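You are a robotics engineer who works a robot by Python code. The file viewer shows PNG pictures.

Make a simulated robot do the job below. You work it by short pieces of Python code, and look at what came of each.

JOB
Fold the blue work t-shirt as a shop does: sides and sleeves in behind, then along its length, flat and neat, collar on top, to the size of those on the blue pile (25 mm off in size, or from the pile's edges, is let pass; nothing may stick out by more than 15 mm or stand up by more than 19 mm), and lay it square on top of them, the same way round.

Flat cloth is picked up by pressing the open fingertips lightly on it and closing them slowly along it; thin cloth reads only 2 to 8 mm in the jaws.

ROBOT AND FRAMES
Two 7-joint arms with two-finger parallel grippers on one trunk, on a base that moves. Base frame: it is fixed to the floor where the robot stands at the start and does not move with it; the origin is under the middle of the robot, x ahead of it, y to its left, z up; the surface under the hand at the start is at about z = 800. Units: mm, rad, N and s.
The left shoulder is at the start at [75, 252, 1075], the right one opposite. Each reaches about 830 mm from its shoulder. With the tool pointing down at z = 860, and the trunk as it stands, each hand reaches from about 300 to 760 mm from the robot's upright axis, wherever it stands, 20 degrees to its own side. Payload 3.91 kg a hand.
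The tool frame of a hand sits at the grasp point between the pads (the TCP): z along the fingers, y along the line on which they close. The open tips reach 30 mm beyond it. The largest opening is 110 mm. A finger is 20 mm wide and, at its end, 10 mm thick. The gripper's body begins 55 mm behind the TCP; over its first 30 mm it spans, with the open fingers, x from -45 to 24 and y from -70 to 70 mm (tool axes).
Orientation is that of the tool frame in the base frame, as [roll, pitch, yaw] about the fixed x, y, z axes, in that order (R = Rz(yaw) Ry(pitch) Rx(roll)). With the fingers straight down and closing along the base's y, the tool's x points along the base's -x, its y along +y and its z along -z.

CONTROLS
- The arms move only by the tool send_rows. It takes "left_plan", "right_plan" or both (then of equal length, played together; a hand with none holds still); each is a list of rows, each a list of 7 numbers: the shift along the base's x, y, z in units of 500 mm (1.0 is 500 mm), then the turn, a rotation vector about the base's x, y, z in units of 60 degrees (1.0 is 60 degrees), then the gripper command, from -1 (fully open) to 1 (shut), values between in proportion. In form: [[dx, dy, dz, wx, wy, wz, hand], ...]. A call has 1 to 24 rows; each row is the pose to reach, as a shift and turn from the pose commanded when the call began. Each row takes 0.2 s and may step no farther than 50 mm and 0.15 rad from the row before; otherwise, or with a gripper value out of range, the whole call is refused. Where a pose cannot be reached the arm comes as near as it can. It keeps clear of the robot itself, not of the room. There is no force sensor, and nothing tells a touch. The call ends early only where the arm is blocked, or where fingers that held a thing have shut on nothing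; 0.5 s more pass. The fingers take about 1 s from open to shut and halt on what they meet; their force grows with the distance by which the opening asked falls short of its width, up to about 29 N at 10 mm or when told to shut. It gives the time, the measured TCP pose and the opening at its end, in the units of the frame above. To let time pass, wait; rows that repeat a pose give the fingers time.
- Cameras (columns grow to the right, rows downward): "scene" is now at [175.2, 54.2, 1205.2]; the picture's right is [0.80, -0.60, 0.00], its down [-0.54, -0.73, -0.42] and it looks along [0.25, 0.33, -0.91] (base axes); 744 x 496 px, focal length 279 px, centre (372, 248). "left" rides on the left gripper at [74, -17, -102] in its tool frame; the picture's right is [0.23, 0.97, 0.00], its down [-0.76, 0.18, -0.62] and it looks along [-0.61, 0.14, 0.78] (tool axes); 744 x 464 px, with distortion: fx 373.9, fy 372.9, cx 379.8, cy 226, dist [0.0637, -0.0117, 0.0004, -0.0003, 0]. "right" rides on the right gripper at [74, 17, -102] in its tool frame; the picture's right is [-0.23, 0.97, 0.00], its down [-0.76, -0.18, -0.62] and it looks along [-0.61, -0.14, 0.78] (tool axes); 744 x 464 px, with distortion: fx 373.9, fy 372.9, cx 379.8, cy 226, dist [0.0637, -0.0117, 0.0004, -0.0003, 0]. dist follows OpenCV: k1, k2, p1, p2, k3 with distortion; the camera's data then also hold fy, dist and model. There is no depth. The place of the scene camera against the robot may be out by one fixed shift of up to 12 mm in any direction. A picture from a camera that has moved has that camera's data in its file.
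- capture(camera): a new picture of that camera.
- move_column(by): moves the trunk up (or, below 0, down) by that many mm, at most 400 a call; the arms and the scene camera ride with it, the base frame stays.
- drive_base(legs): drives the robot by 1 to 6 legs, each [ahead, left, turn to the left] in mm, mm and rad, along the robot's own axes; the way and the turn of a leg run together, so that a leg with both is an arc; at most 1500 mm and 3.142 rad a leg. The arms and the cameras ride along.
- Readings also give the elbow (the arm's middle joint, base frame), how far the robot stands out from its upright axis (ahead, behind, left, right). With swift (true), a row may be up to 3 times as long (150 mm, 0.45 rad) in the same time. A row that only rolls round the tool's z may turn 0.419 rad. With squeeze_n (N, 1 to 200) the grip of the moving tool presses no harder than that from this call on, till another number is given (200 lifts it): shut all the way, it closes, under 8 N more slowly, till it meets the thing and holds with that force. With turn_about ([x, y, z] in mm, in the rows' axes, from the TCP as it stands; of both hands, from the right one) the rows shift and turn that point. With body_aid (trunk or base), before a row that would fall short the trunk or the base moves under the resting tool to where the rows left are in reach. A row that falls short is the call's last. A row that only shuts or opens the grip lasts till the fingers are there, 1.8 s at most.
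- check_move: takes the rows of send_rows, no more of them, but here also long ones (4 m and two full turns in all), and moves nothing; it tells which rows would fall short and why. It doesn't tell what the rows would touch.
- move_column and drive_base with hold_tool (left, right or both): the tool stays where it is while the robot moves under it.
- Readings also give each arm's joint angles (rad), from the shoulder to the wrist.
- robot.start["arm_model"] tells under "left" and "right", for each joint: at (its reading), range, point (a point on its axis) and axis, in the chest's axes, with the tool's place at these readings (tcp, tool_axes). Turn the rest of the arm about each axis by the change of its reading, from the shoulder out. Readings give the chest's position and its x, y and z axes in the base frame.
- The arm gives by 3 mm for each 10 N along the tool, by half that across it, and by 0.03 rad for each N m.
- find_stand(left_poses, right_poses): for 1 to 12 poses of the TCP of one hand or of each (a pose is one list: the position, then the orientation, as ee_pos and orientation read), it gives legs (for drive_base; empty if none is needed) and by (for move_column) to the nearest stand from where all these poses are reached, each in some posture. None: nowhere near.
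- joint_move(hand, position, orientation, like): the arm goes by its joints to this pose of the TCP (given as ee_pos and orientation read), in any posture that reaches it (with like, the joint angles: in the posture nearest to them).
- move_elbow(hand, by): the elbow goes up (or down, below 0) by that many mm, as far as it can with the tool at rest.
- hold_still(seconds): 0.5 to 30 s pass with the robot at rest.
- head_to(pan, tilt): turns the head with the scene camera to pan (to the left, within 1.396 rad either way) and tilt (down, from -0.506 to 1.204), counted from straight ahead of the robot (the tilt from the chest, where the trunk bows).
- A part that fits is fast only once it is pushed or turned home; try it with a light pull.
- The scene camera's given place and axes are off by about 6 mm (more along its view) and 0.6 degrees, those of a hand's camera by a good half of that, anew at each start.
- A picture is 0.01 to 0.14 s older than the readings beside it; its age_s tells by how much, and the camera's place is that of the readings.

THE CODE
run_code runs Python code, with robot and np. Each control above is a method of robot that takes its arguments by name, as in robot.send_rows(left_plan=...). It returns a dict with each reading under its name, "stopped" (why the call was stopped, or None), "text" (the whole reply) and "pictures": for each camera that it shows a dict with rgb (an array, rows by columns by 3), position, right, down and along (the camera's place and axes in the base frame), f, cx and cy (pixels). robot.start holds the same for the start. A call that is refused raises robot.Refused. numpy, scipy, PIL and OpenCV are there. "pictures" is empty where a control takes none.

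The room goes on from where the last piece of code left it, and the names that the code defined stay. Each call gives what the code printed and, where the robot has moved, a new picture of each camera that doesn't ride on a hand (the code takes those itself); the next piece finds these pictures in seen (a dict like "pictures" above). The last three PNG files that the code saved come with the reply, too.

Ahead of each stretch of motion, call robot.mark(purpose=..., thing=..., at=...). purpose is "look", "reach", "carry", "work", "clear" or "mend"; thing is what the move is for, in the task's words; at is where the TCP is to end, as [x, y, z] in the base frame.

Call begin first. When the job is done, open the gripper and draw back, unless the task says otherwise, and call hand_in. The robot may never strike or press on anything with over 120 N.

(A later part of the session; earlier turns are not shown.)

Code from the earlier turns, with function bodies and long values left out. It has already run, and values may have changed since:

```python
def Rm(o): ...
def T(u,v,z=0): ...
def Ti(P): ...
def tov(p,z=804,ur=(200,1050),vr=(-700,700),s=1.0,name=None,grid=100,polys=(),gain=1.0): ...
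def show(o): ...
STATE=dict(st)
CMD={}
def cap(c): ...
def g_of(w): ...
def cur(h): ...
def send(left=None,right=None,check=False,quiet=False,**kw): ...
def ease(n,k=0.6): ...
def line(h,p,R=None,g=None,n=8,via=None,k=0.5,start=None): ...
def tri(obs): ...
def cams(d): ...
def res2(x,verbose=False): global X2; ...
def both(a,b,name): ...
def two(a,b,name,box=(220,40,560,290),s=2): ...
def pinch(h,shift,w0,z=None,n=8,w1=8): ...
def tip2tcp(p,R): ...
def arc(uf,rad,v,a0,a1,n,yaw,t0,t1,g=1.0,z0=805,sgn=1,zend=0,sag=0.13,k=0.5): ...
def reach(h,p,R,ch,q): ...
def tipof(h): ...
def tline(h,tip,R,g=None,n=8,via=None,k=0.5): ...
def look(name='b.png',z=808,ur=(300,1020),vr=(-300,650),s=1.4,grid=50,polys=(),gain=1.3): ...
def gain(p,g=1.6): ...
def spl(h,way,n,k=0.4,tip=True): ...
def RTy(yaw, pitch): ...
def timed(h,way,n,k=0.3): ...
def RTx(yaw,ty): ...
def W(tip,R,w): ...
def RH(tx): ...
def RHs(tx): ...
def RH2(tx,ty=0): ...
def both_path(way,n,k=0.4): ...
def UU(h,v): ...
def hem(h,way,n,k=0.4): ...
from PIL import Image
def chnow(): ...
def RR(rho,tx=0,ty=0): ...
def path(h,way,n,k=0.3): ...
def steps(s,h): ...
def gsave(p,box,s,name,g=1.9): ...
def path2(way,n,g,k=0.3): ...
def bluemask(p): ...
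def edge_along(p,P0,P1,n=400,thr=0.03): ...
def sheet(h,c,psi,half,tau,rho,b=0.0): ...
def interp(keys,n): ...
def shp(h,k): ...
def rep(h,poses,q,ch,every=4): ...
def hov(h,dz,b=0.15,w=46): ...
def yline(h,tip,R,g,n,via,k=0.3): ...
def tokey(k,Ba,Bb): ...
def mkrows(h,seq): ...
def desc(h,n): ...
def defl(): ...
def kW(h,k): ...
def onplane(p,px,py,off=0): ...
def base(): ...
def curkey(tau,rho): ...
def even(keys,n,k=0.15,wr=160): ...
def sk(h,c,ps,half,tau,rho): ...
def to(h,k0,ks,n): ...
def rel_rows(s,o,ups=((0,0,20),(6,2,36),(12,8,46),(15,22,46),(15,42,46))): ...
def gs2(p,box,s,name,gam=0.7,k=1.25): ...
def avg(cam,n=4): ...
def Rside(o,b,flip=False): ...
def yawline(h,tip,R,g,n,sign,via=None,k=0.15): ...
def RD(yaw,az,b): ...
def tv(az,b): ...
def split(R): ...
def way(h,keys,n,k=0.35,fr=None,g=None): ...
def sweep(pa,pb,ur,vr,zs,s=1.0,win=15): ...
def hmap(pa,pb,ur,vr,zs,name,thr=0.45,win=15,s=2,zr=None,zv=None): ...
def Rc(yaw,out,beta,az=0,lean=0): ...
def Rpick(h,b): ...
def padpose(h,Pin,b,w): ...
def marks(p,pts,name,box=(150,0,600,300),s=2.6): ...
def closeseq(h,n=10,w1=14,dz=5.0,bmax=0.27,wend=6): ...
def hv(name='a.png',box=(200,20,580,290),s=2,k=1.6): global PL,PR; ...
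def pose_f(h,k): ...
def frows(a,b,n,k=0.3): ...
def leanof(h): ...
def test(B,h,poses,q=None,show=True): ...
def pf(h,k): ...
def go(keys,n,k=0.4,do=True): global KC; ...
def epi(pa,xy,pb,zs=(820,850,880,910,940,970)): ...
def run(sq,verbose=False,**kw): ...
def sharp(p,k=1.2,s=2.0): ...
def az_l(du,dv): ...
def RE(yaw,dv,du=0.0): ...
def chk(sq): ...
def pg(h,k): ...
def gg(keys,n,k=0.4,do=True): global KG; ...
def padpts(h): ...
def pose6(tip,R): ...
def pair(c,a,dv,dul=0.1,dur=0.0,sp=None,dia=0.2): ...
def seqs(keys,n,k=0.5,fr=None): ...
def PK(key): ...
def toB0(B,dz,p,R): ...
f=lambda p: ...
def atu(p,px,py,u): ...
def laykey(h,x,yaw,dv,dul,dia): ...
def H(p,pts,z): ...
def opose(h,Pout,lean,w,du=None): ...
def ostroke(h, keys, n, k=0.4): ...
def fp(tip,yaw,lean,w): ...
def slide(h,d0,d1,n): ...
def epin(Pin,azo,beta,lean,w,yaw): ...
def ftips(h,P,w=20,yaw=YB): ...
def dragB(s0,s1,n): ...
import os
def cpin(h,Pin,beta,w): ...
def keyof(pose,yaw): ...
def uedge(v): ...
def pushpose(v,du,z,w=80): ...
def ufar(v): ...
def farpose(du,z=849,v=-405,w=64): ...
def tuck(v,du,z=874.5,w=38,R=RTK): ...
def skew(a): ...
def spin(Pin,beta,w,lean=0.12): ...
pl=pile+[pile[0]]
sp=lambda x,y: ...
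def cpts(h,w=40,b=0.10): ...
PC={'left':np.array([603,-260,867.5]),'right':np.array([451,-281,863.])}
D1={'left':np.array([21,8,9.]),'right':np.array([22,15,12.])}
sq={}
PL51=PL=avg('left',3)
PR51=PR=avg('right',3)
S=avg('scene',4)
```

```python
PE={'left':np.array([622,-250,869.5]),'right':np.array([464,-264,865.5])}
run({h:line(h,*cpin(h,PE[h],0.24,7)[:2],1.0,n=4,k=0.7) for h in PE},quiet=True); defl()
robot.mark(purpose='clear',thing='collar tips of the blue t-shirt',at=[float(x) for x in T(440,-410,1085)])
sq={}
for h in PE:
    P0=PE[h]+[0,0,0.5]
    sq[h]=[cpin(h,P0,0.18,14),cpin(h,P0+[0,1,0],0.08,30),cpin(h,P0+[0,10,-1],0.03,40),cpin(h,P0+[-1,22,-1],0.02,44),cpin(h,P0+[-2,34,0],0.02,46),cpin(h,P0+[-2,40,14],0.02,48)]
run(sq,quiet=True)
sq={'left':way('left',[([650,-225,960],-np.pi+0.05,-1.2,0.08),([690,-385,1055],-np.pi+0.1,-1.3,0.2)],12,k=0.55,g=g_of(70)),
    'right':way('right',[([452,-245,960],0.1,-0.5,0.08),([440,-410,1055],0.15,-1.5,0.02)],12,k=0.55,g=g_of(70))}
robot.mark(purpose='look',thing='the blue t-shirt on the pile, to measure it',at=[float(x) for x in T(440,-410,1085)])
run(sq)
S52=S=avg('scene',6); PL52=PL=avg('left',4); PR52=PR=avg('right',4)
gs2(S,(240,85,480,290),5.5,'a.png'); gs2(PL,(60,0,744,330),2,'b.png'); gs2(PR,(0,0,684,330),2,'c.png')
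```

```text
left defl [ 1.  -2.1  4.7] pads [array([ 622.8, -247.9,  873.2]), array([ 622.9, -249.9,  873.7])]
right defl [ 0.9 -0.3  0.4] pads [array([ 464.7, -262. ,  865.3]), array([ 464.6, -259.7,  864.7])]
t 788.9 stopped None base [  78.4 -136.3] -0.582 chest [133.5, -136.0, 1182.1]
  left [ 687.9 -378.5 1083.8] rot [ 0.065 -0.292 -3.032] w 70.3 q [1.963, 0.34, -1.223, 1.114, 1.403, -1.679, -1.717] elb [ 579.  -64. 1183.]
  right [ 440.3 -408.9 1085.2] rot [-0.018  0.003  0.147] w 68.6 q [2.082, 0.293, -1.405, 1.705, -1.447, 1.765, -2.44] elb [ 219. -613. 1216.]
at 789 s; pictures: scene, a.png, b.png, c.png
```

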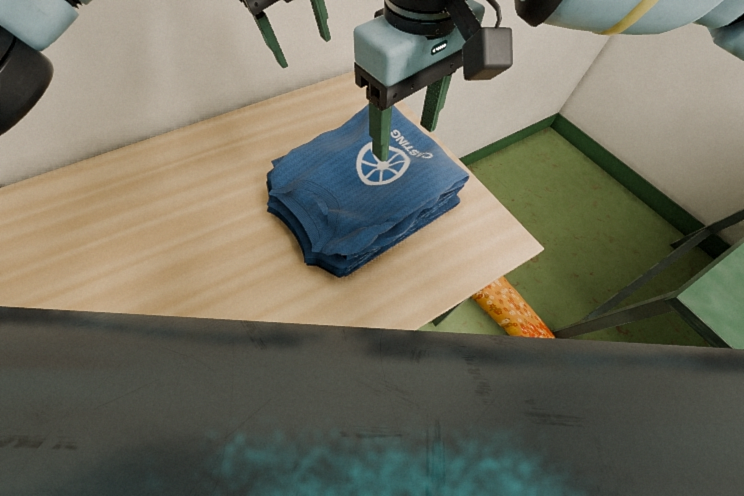

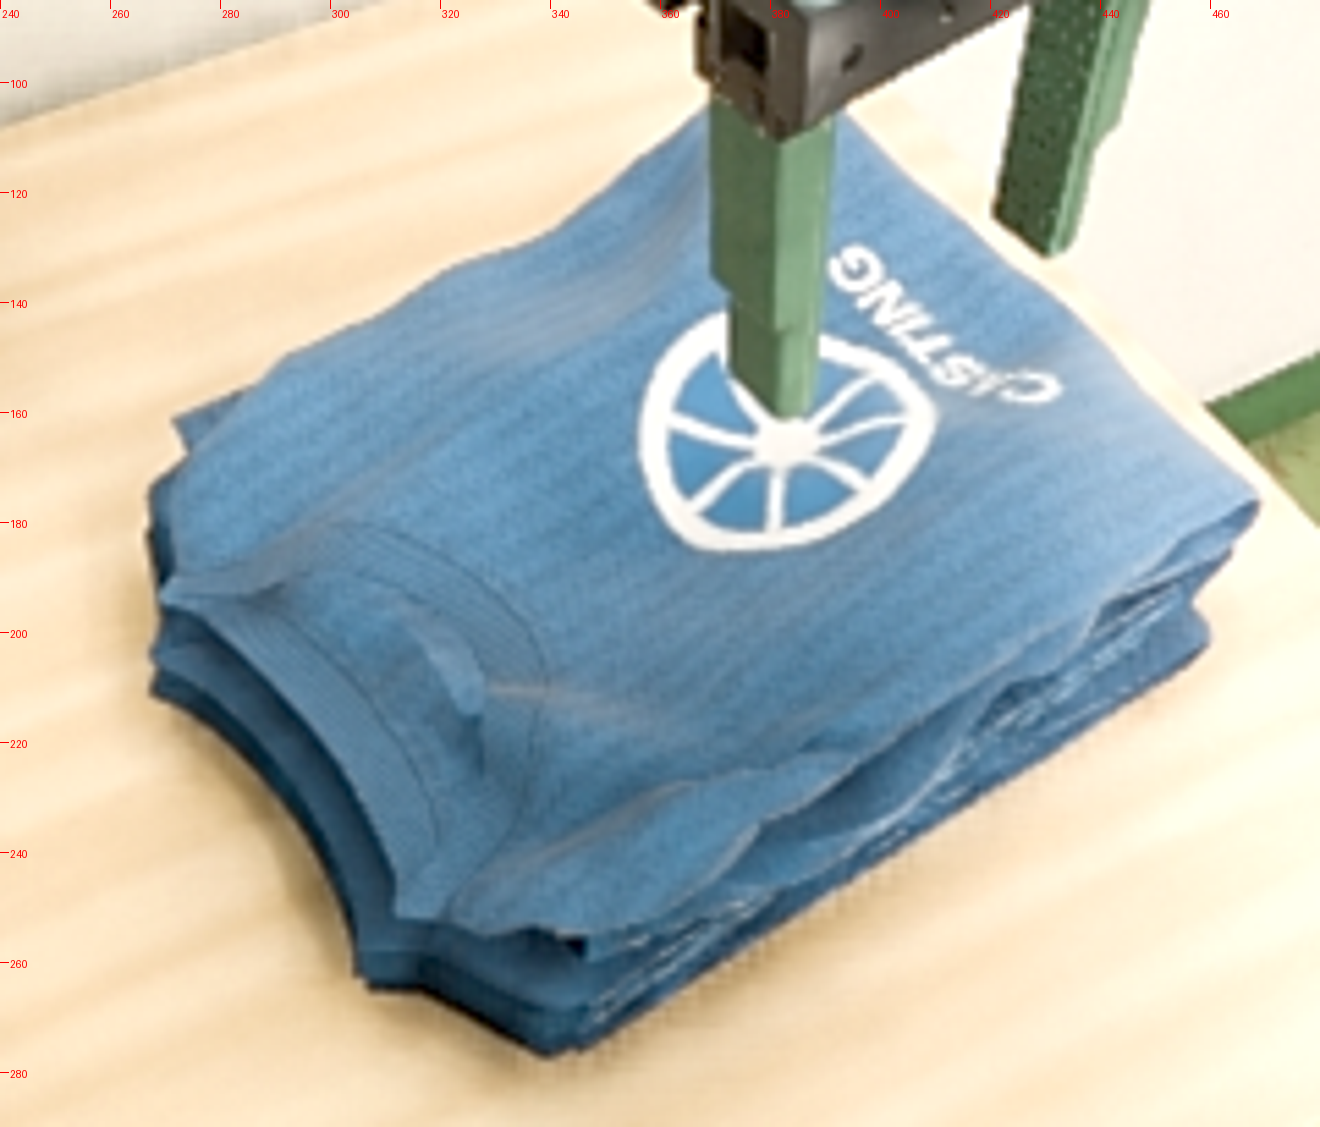

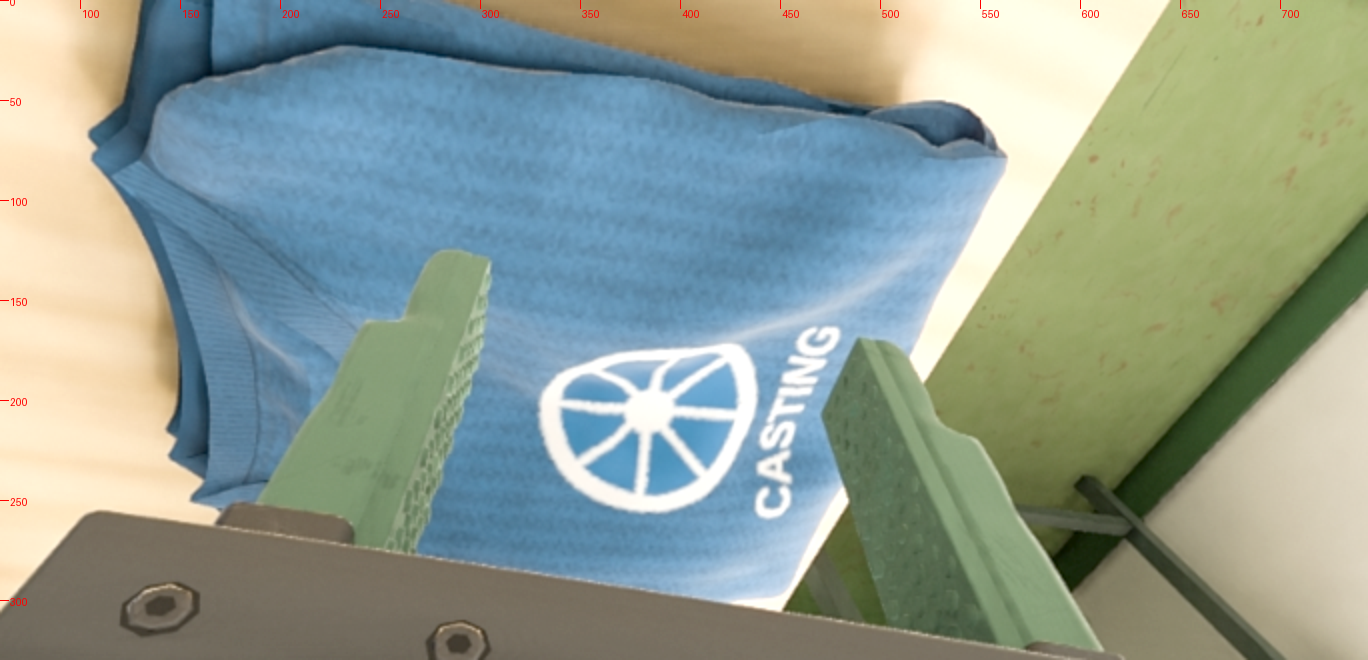

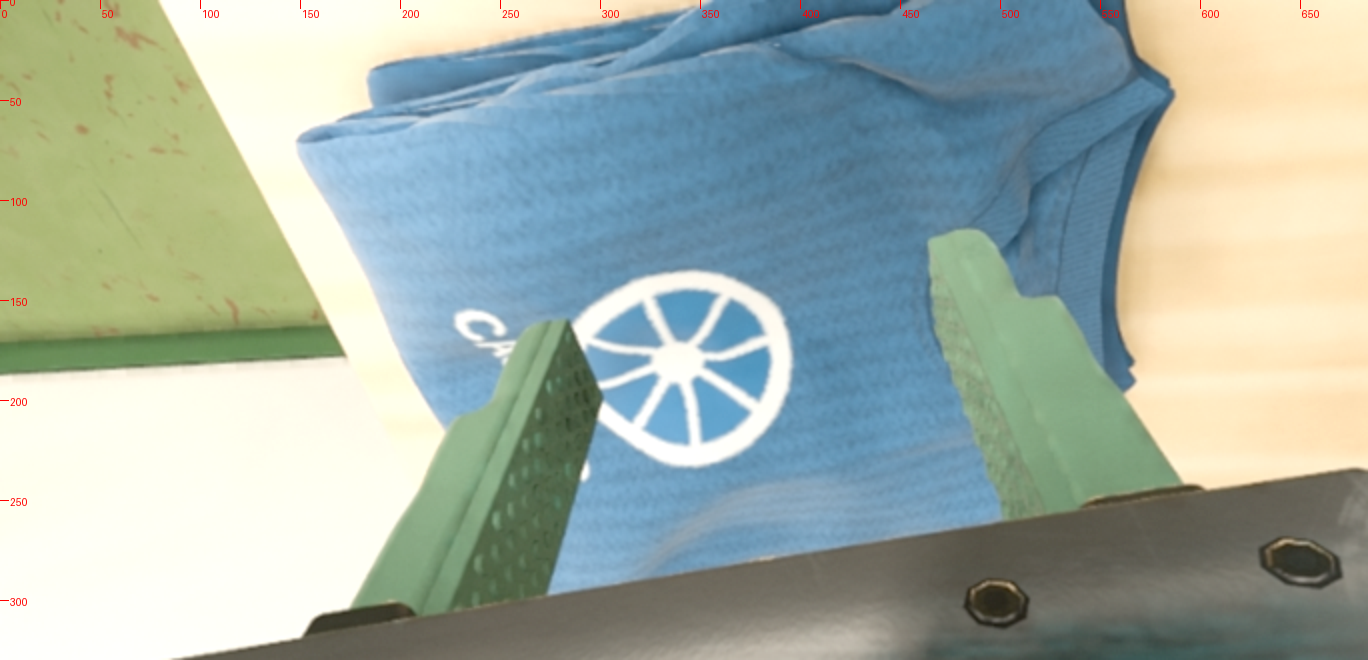

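```python
tov(PL,z=870,ur=(370,760),vr=(-640,-180),s=2.0,name='a.png',grid=50,polys=[pl],gain=1.15)
tov(PR,z=870,ur=(370,760),vr=(-640,-180),s=2.0,name='b.png',grid=50,polys=[pl],gain=1.15)
Image.fromarray(np.hstack([np.array(Image.open('a.png')),np.array(Image.open('b.png'))])).save('c.png'); os.remove('a.png'); os.remove('b.png')
tov(S,z=868,ur=(370,760),vr=(-640,-180),s=2.0,name='a.png',grid=50,polys=[pl],gain=1.5)
print(Ti(PL['position']),Ti(PR['position']))
Z,Cc=hmap(PL,PR,(400,740),(-610,-210),np.arange(850,925,1.0),'b.png',thr=0.4,win=21,s=2)
```

```text
[ 748.77  -334.704 1179.117] [ 368.099 -398.814 1185.18 ]
at 789 s; pictures: c.png, a.png, b.png
```

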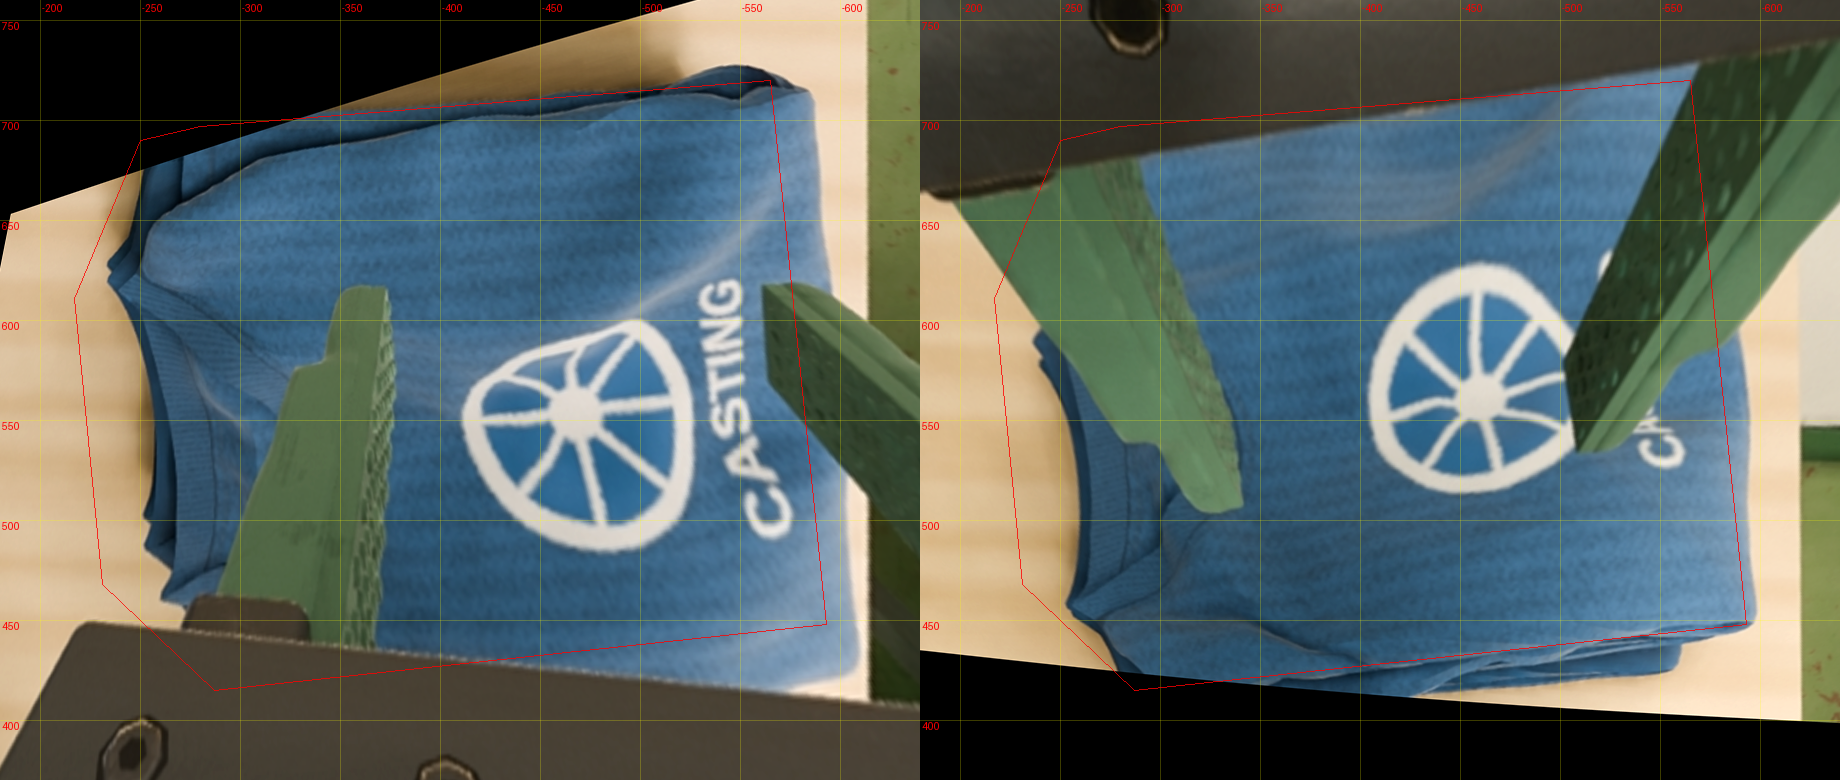

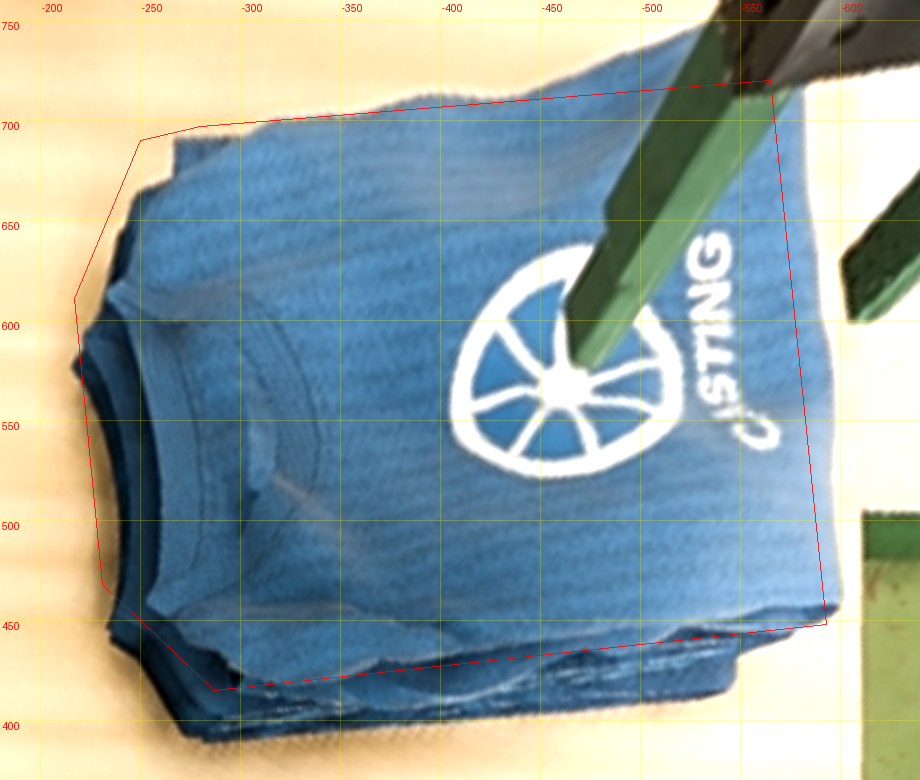

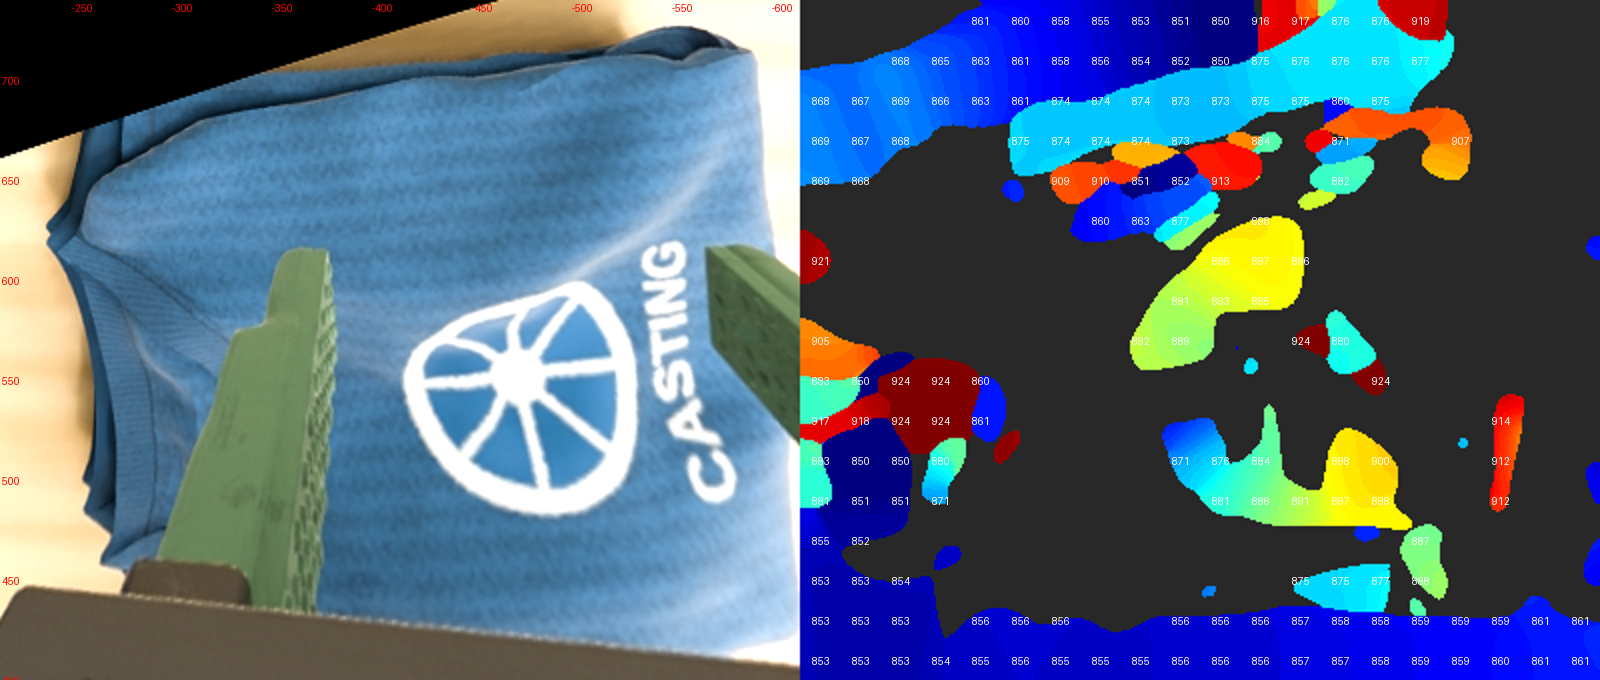

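```python
for h in('left','right'): CMD[h]=[np.array(STATE[h+'_ee_pos']),Rm(STATE[h+'_orientation']),CMD[h][2]]
YL,YR=-np.pi+0.2,0.06
def sL(tip,w=36,lean=0.05): return W(np.array(tip,float),RD(YL,np.pi+0.2,lean),w)
def sR(tip,w=44,lean=0.10): return W(np.array(tip,float),RD(YR,0.06,lean),w)
A={'left':sL([632,-305,935]),'right':sR([480,-345,935])}
sq={h:line(h,*A[h],n=9,k=0.5) for h in A}
ex={'left':sq['left']+[sL([625,-305,870]),sL([690,-285,870])],'right':sq['right']+[sR([482,-345,870]),sR([425,-348,870])]}
t=chk(ex); print(t)
if 'every' in t:
    robot.mark(purpose='reach',thing='shoulders of the blue t-shirt, to smooth them outward',at=[float(x) for x in T(*sR([482,-345,871])[0])])
    run(sq)
    PL53=PL=avg('left',3); PR53=PR=avg('right',3)
    gs2(PL,(100,0,744,330),2.1,'a.png'); gs2(PR,(0,0,644,330),2.1,'b.png')
```

```text
every row is in reach
t 791.3 stopped None base [  78.4 -136.4] -0.582 chest [133.2, -136.6, 1183.1]
  left [ 633.3 -304.9  964.7] rot [-0.071 -0.016 -2.936] w 35.3 q [1.747, 0.529, -1.295, 1.477, 1.412, -1.702, -1.442] elb [ 588.   -0. 1117.]
  right [ 477.1 -345.3  964.5] rot [ 0.003 -0.099  0.062] w 44.1 q [1.89, 0.147, -1.55, 1.669, -1.723, 1.525, -2.262] elb [ 252. -576. 1150.]
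at 791 s; pictures: scene, a.png, b.png
```

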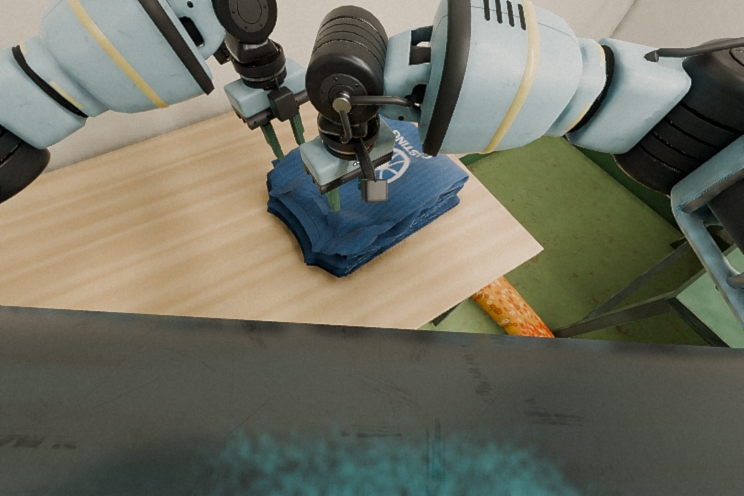

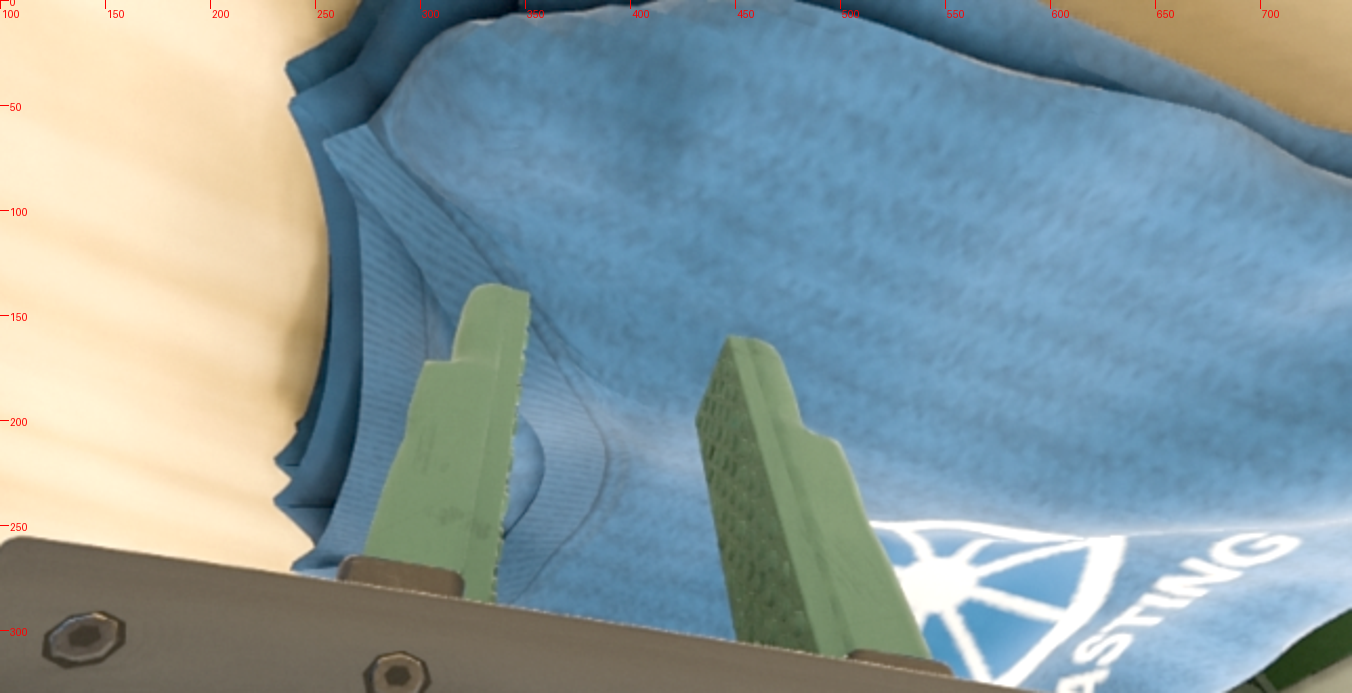

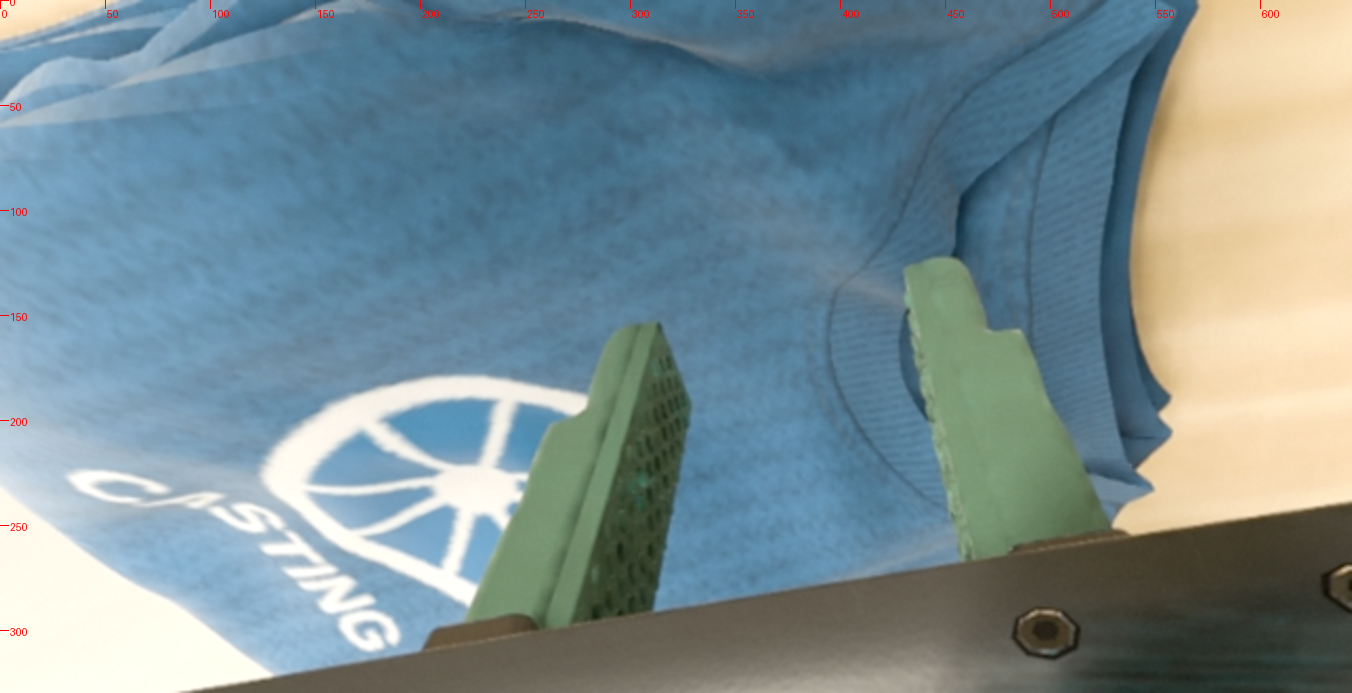

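```python
A={'left':sL([622,-305,872]),'right':sR([484,-345,871])}
run({h:line(h,*A[h],n=6,k=0.7) for h in A},quiet=True); defl()
PL=avg('left',2); PR=avg('right',2); two(dict(PL,rgb=f(PL)),dict(PR,rgb=f(PR)),'b.png',(150,0,630,280),2)
```

```text
left defl [-0.1  0.2  0.9] pads [array([ 618.4, -287.7,  872.8]), array([ 625.6, -322.3,  873.1])]
right defl [ 0.2 -0.4 -0.1] pads [array([ 485.6, -367.5,  871. ]), array([ 482.9, -323.5,  870.9])]
at 794 s; pictures: scene, b.png
```

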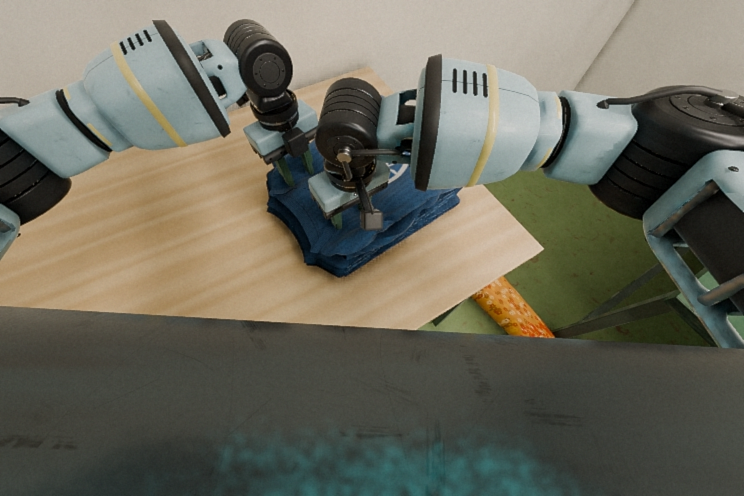

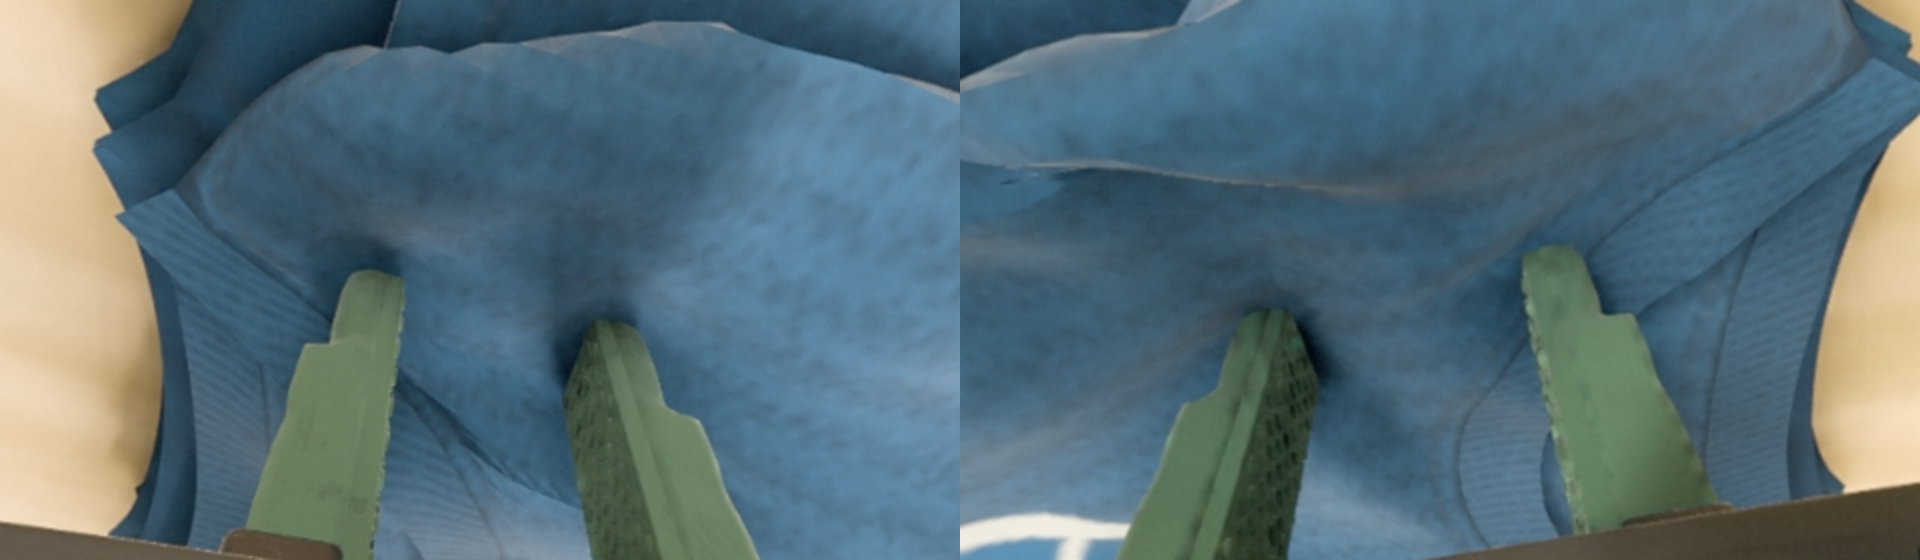

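```python
robot.mark(purpose='work',thing='shoulders of the blue t-shirt, smoothed outward',at=[float(x) for x in T(*sR([425,-349,871])[0])])
A={'left':sL([650,-296,872.3],lean=0.02),'right':sR([455,-347,870],lean=0.04)}
run({h:line(h,*A[h],n=6,k=0.4) for h in A},quiet=True); defl()
PL=avg('left',2); PR=avg('right',2); two(dict(PL,rgb=f(PL)),dict(PR,rgb=f(PR)),'b.png',(150,0,630,280),2)
tov(PL,z=870,ur=(370,760),vr=(-500,-180),s=2.0,name='a.png',grid=50,polys=[pl],gain=1.3)
tov(PR,z=870,ur=(370,760),vr=(-500,-180),s=2.0,name='c.png',grid=50,polys=[pl],gain=1.3)
Image.fromarray(np.hstack([np.array(Image.open('a.png')),np.array(Image.open('c.png'))])).save('c.png'); os.remove('a.png')
```

```text
left defl [-0.4 -0.4  1. ] pads [array([ 645.9, -279.1,  873.3]), array([ 652.9, -313.7,  873.3])]
right defl [1.2 0.2 0.6] pads [array([ 457.9, -368.8,  870.7]), array([ 455. , -324.8,  870.6])]
at 796 s; pictures: scene, b.png, c.png
```

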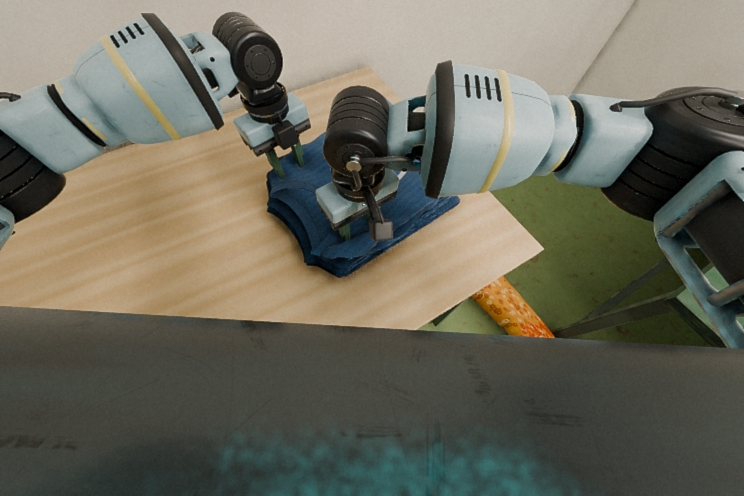

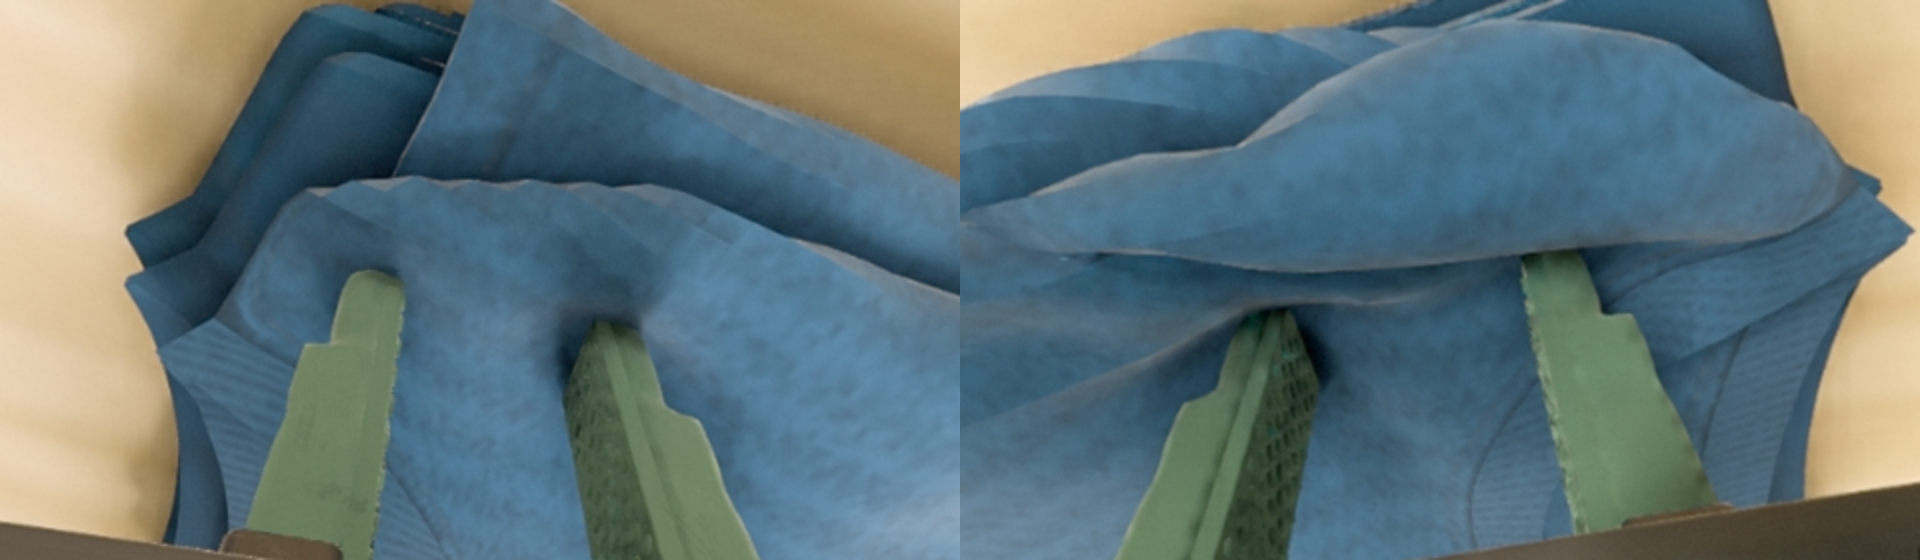

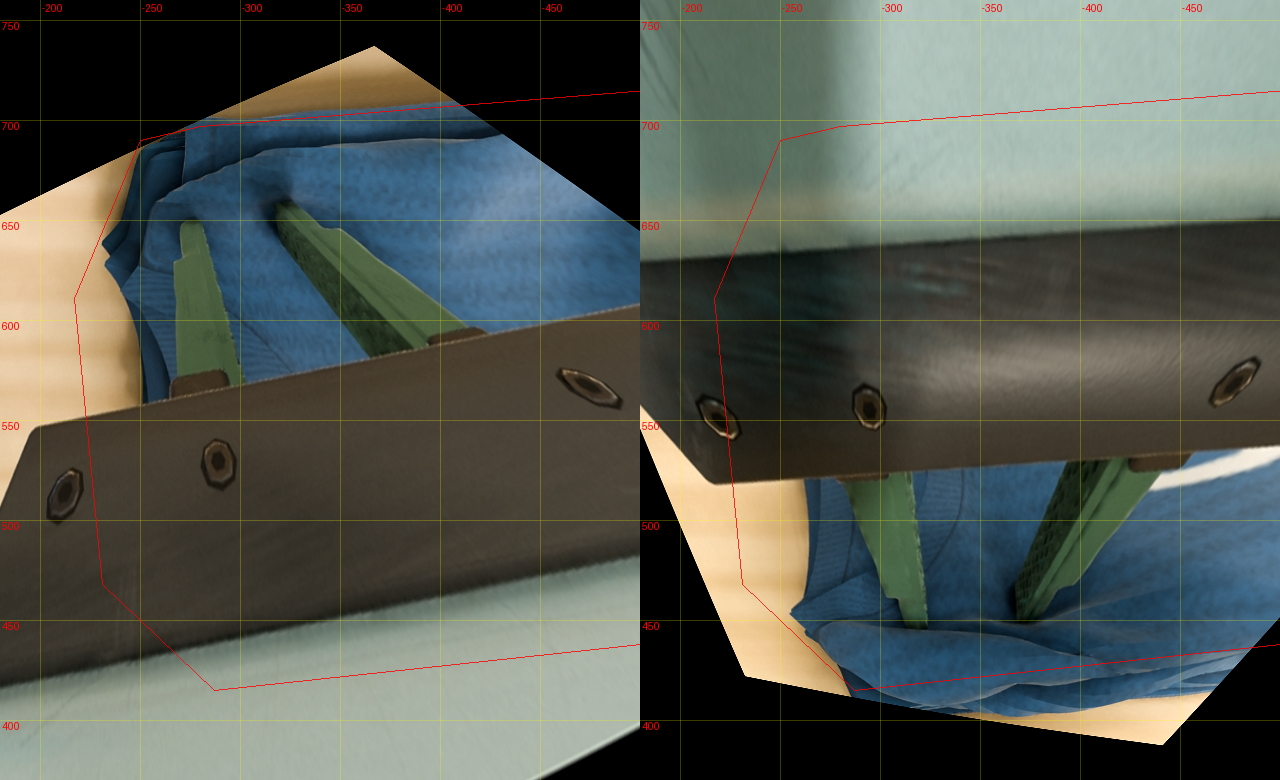

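```python
a=sR([434,-349,871],lean=0.02); p0,R0_,g0=cur('right')
sq={'left':line('left',*sL([672,-290,871.5],lean=0.0),n=8,k=0.4),
    'right':[sR([454,-347,876],lean=0.04),sR([451,-347,886],lean=0.04),sR([445,-348,893],lean=0.03),sR([438,-348,893],lean=0.02),sR([435,-349,887],lean=0.02),sR([434,-349,879],lean=0.02),sR([434,-349,873],lean=0.02),sR([434,-349,870],lean=0.02)]}
run(sq,quiet=True); defl()
PL=avg('left',2); PR=avg('right',2); two(dict(PL,rgb=f(PL)),dict(PR,rgb=f(PR)),'b.png',(150,0,630,280),2)
tov(PL,z=870,ur=(370,760),vr=(-500,-180),s=2.0,name='a.png',grid=50,polys=[pl],gain=1.3)
tov(PR,z=870,ur=(370,760),vr=(-500,-180),s=2.0,name='c.png',grid=50,polys=[pl],gain=1.3)
Image.fromarray(np.hstack([np.array(Image.open('a.png')),np.array(Image.open('c.png'))])).save('c.png'); os.remove('a.png')
```

```text
left defl [-0.   0.1  0.2] pads [array([ 668.2, -272.7,  871.7]), array([ 675.5, -307.2,  871.7])]
right defl [ 0.  -0.   1.4] pads [array([ 435.4, -371.2,  871.5]), array([ 432.8, -327.1,  871.3])]
at 802 s; pictures: scene, b.png, c.png
```

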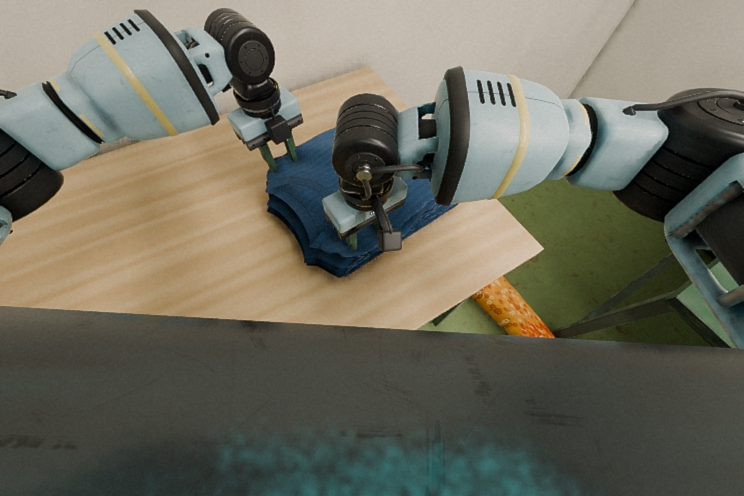

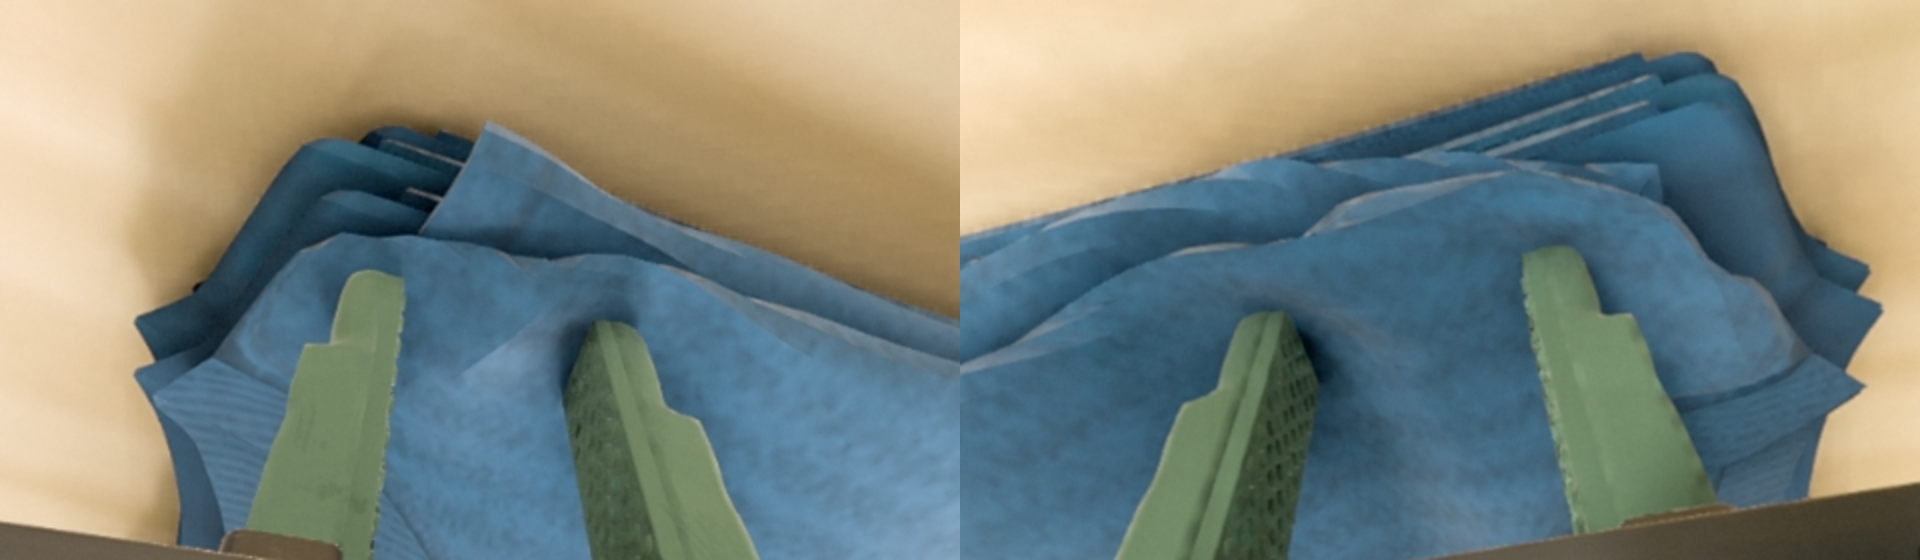

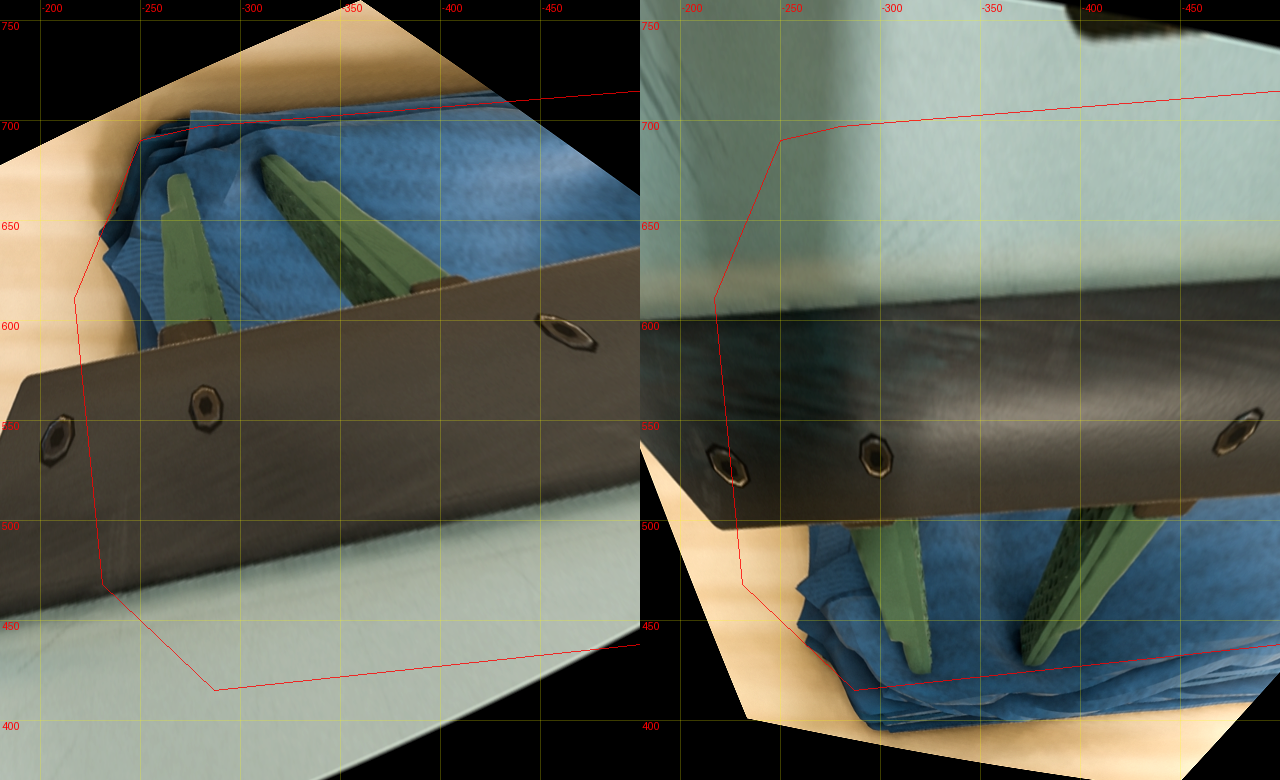

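```python
AZ={'left':1.45,'right':1.95}; YH={'left':-np.pi+(1.45-np.pi/2),'right':1.95-np.pi/2}
def hpin(h,Pin,beta,w):
    o=np.array([np.cos(AZ[h]),np.sin(AZ[h]),0]); R=Rc(YH[h],o,beta,0.0,{'left':0.0,'right':0.04}[h]); y=R[:,1]*np.sign(R[:,1]@o); return W(np.array(Pin,float)+y*w/2,R,w)
PC={'left':np.array([653,-271,870.]),'right':np.array([448,-296,867.])}
sq={}
for h in PC:
    p0,R0_,g0=cur(h); a=hpin(h,PC[h]+[0,0,34],0.08,40); sq[h]=line(h,*a,n=8,via=p0+[0,0,44],k=0.5)
ex={h:sq[h]+[hpin(h,PC[h],0.08,40),hpin(h,PC[h],0.26,10),hpin(h,PC[h]+[6,32,18],0.3,10)] for h in sq}
t=chk(ex); print(t,{h:steps(sq[h],h) for h in sq})
if 'every' in t:
    robot.mark(purpose='reach',thing='shoulder seams of the blue t-shirt',at=[float(x) for x in T(*hpin('right',PC['right'],0.08,40)[0])])
    run(sq,quiet=True)
    PL54=PL=avg('left',3); PR54=PR=avg('right',3)
    def hpts(h,w=40,b=0.08):
        a,R,g=hpin(h,PC[h],b,w); tip=a+30*R[:,2]
        return [tip+s*R[:,1]*w/2+k*R[:,0]*10 for s in(-1,1) for k in(-1,1)]
    marks(dict(PL,rgb=f(PL)),hpts('left'),'a.png',box=(230,0,600,260),s=2.6); marks(dict(PR,rgb=f(PR)),hpts('right'),'b.png',box=(160,0,530,260),s=2.6)
    Image.fromarray(np.hstack([np.array(Image.open('a.png')),np.array(Image.open('b.png'))])).save('b.png')
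    tov(PL,z=868,ur=(370,760),vr=(-500,-180),s=2.0,name='a.png',grid=50,polys=[pl],gain=1.3)
    tov(PR,z=868,ur=(370,760),vr=(-500,-180),s=2.0,name='c.png',grid=50,polys=[pl],gain=1.3)
    Image.fromarray(np.hstack([np.array(Image.open('a.png')),np.array(Image.open('c.png'))])).save('c.png'); os.remove('a.png')
```

```text
every row is in reach {'left': array([9.307, 0.052]), 'right': array([15.418,  0.052])}
at 807 s; pictures: scene, b.png, c.png
```

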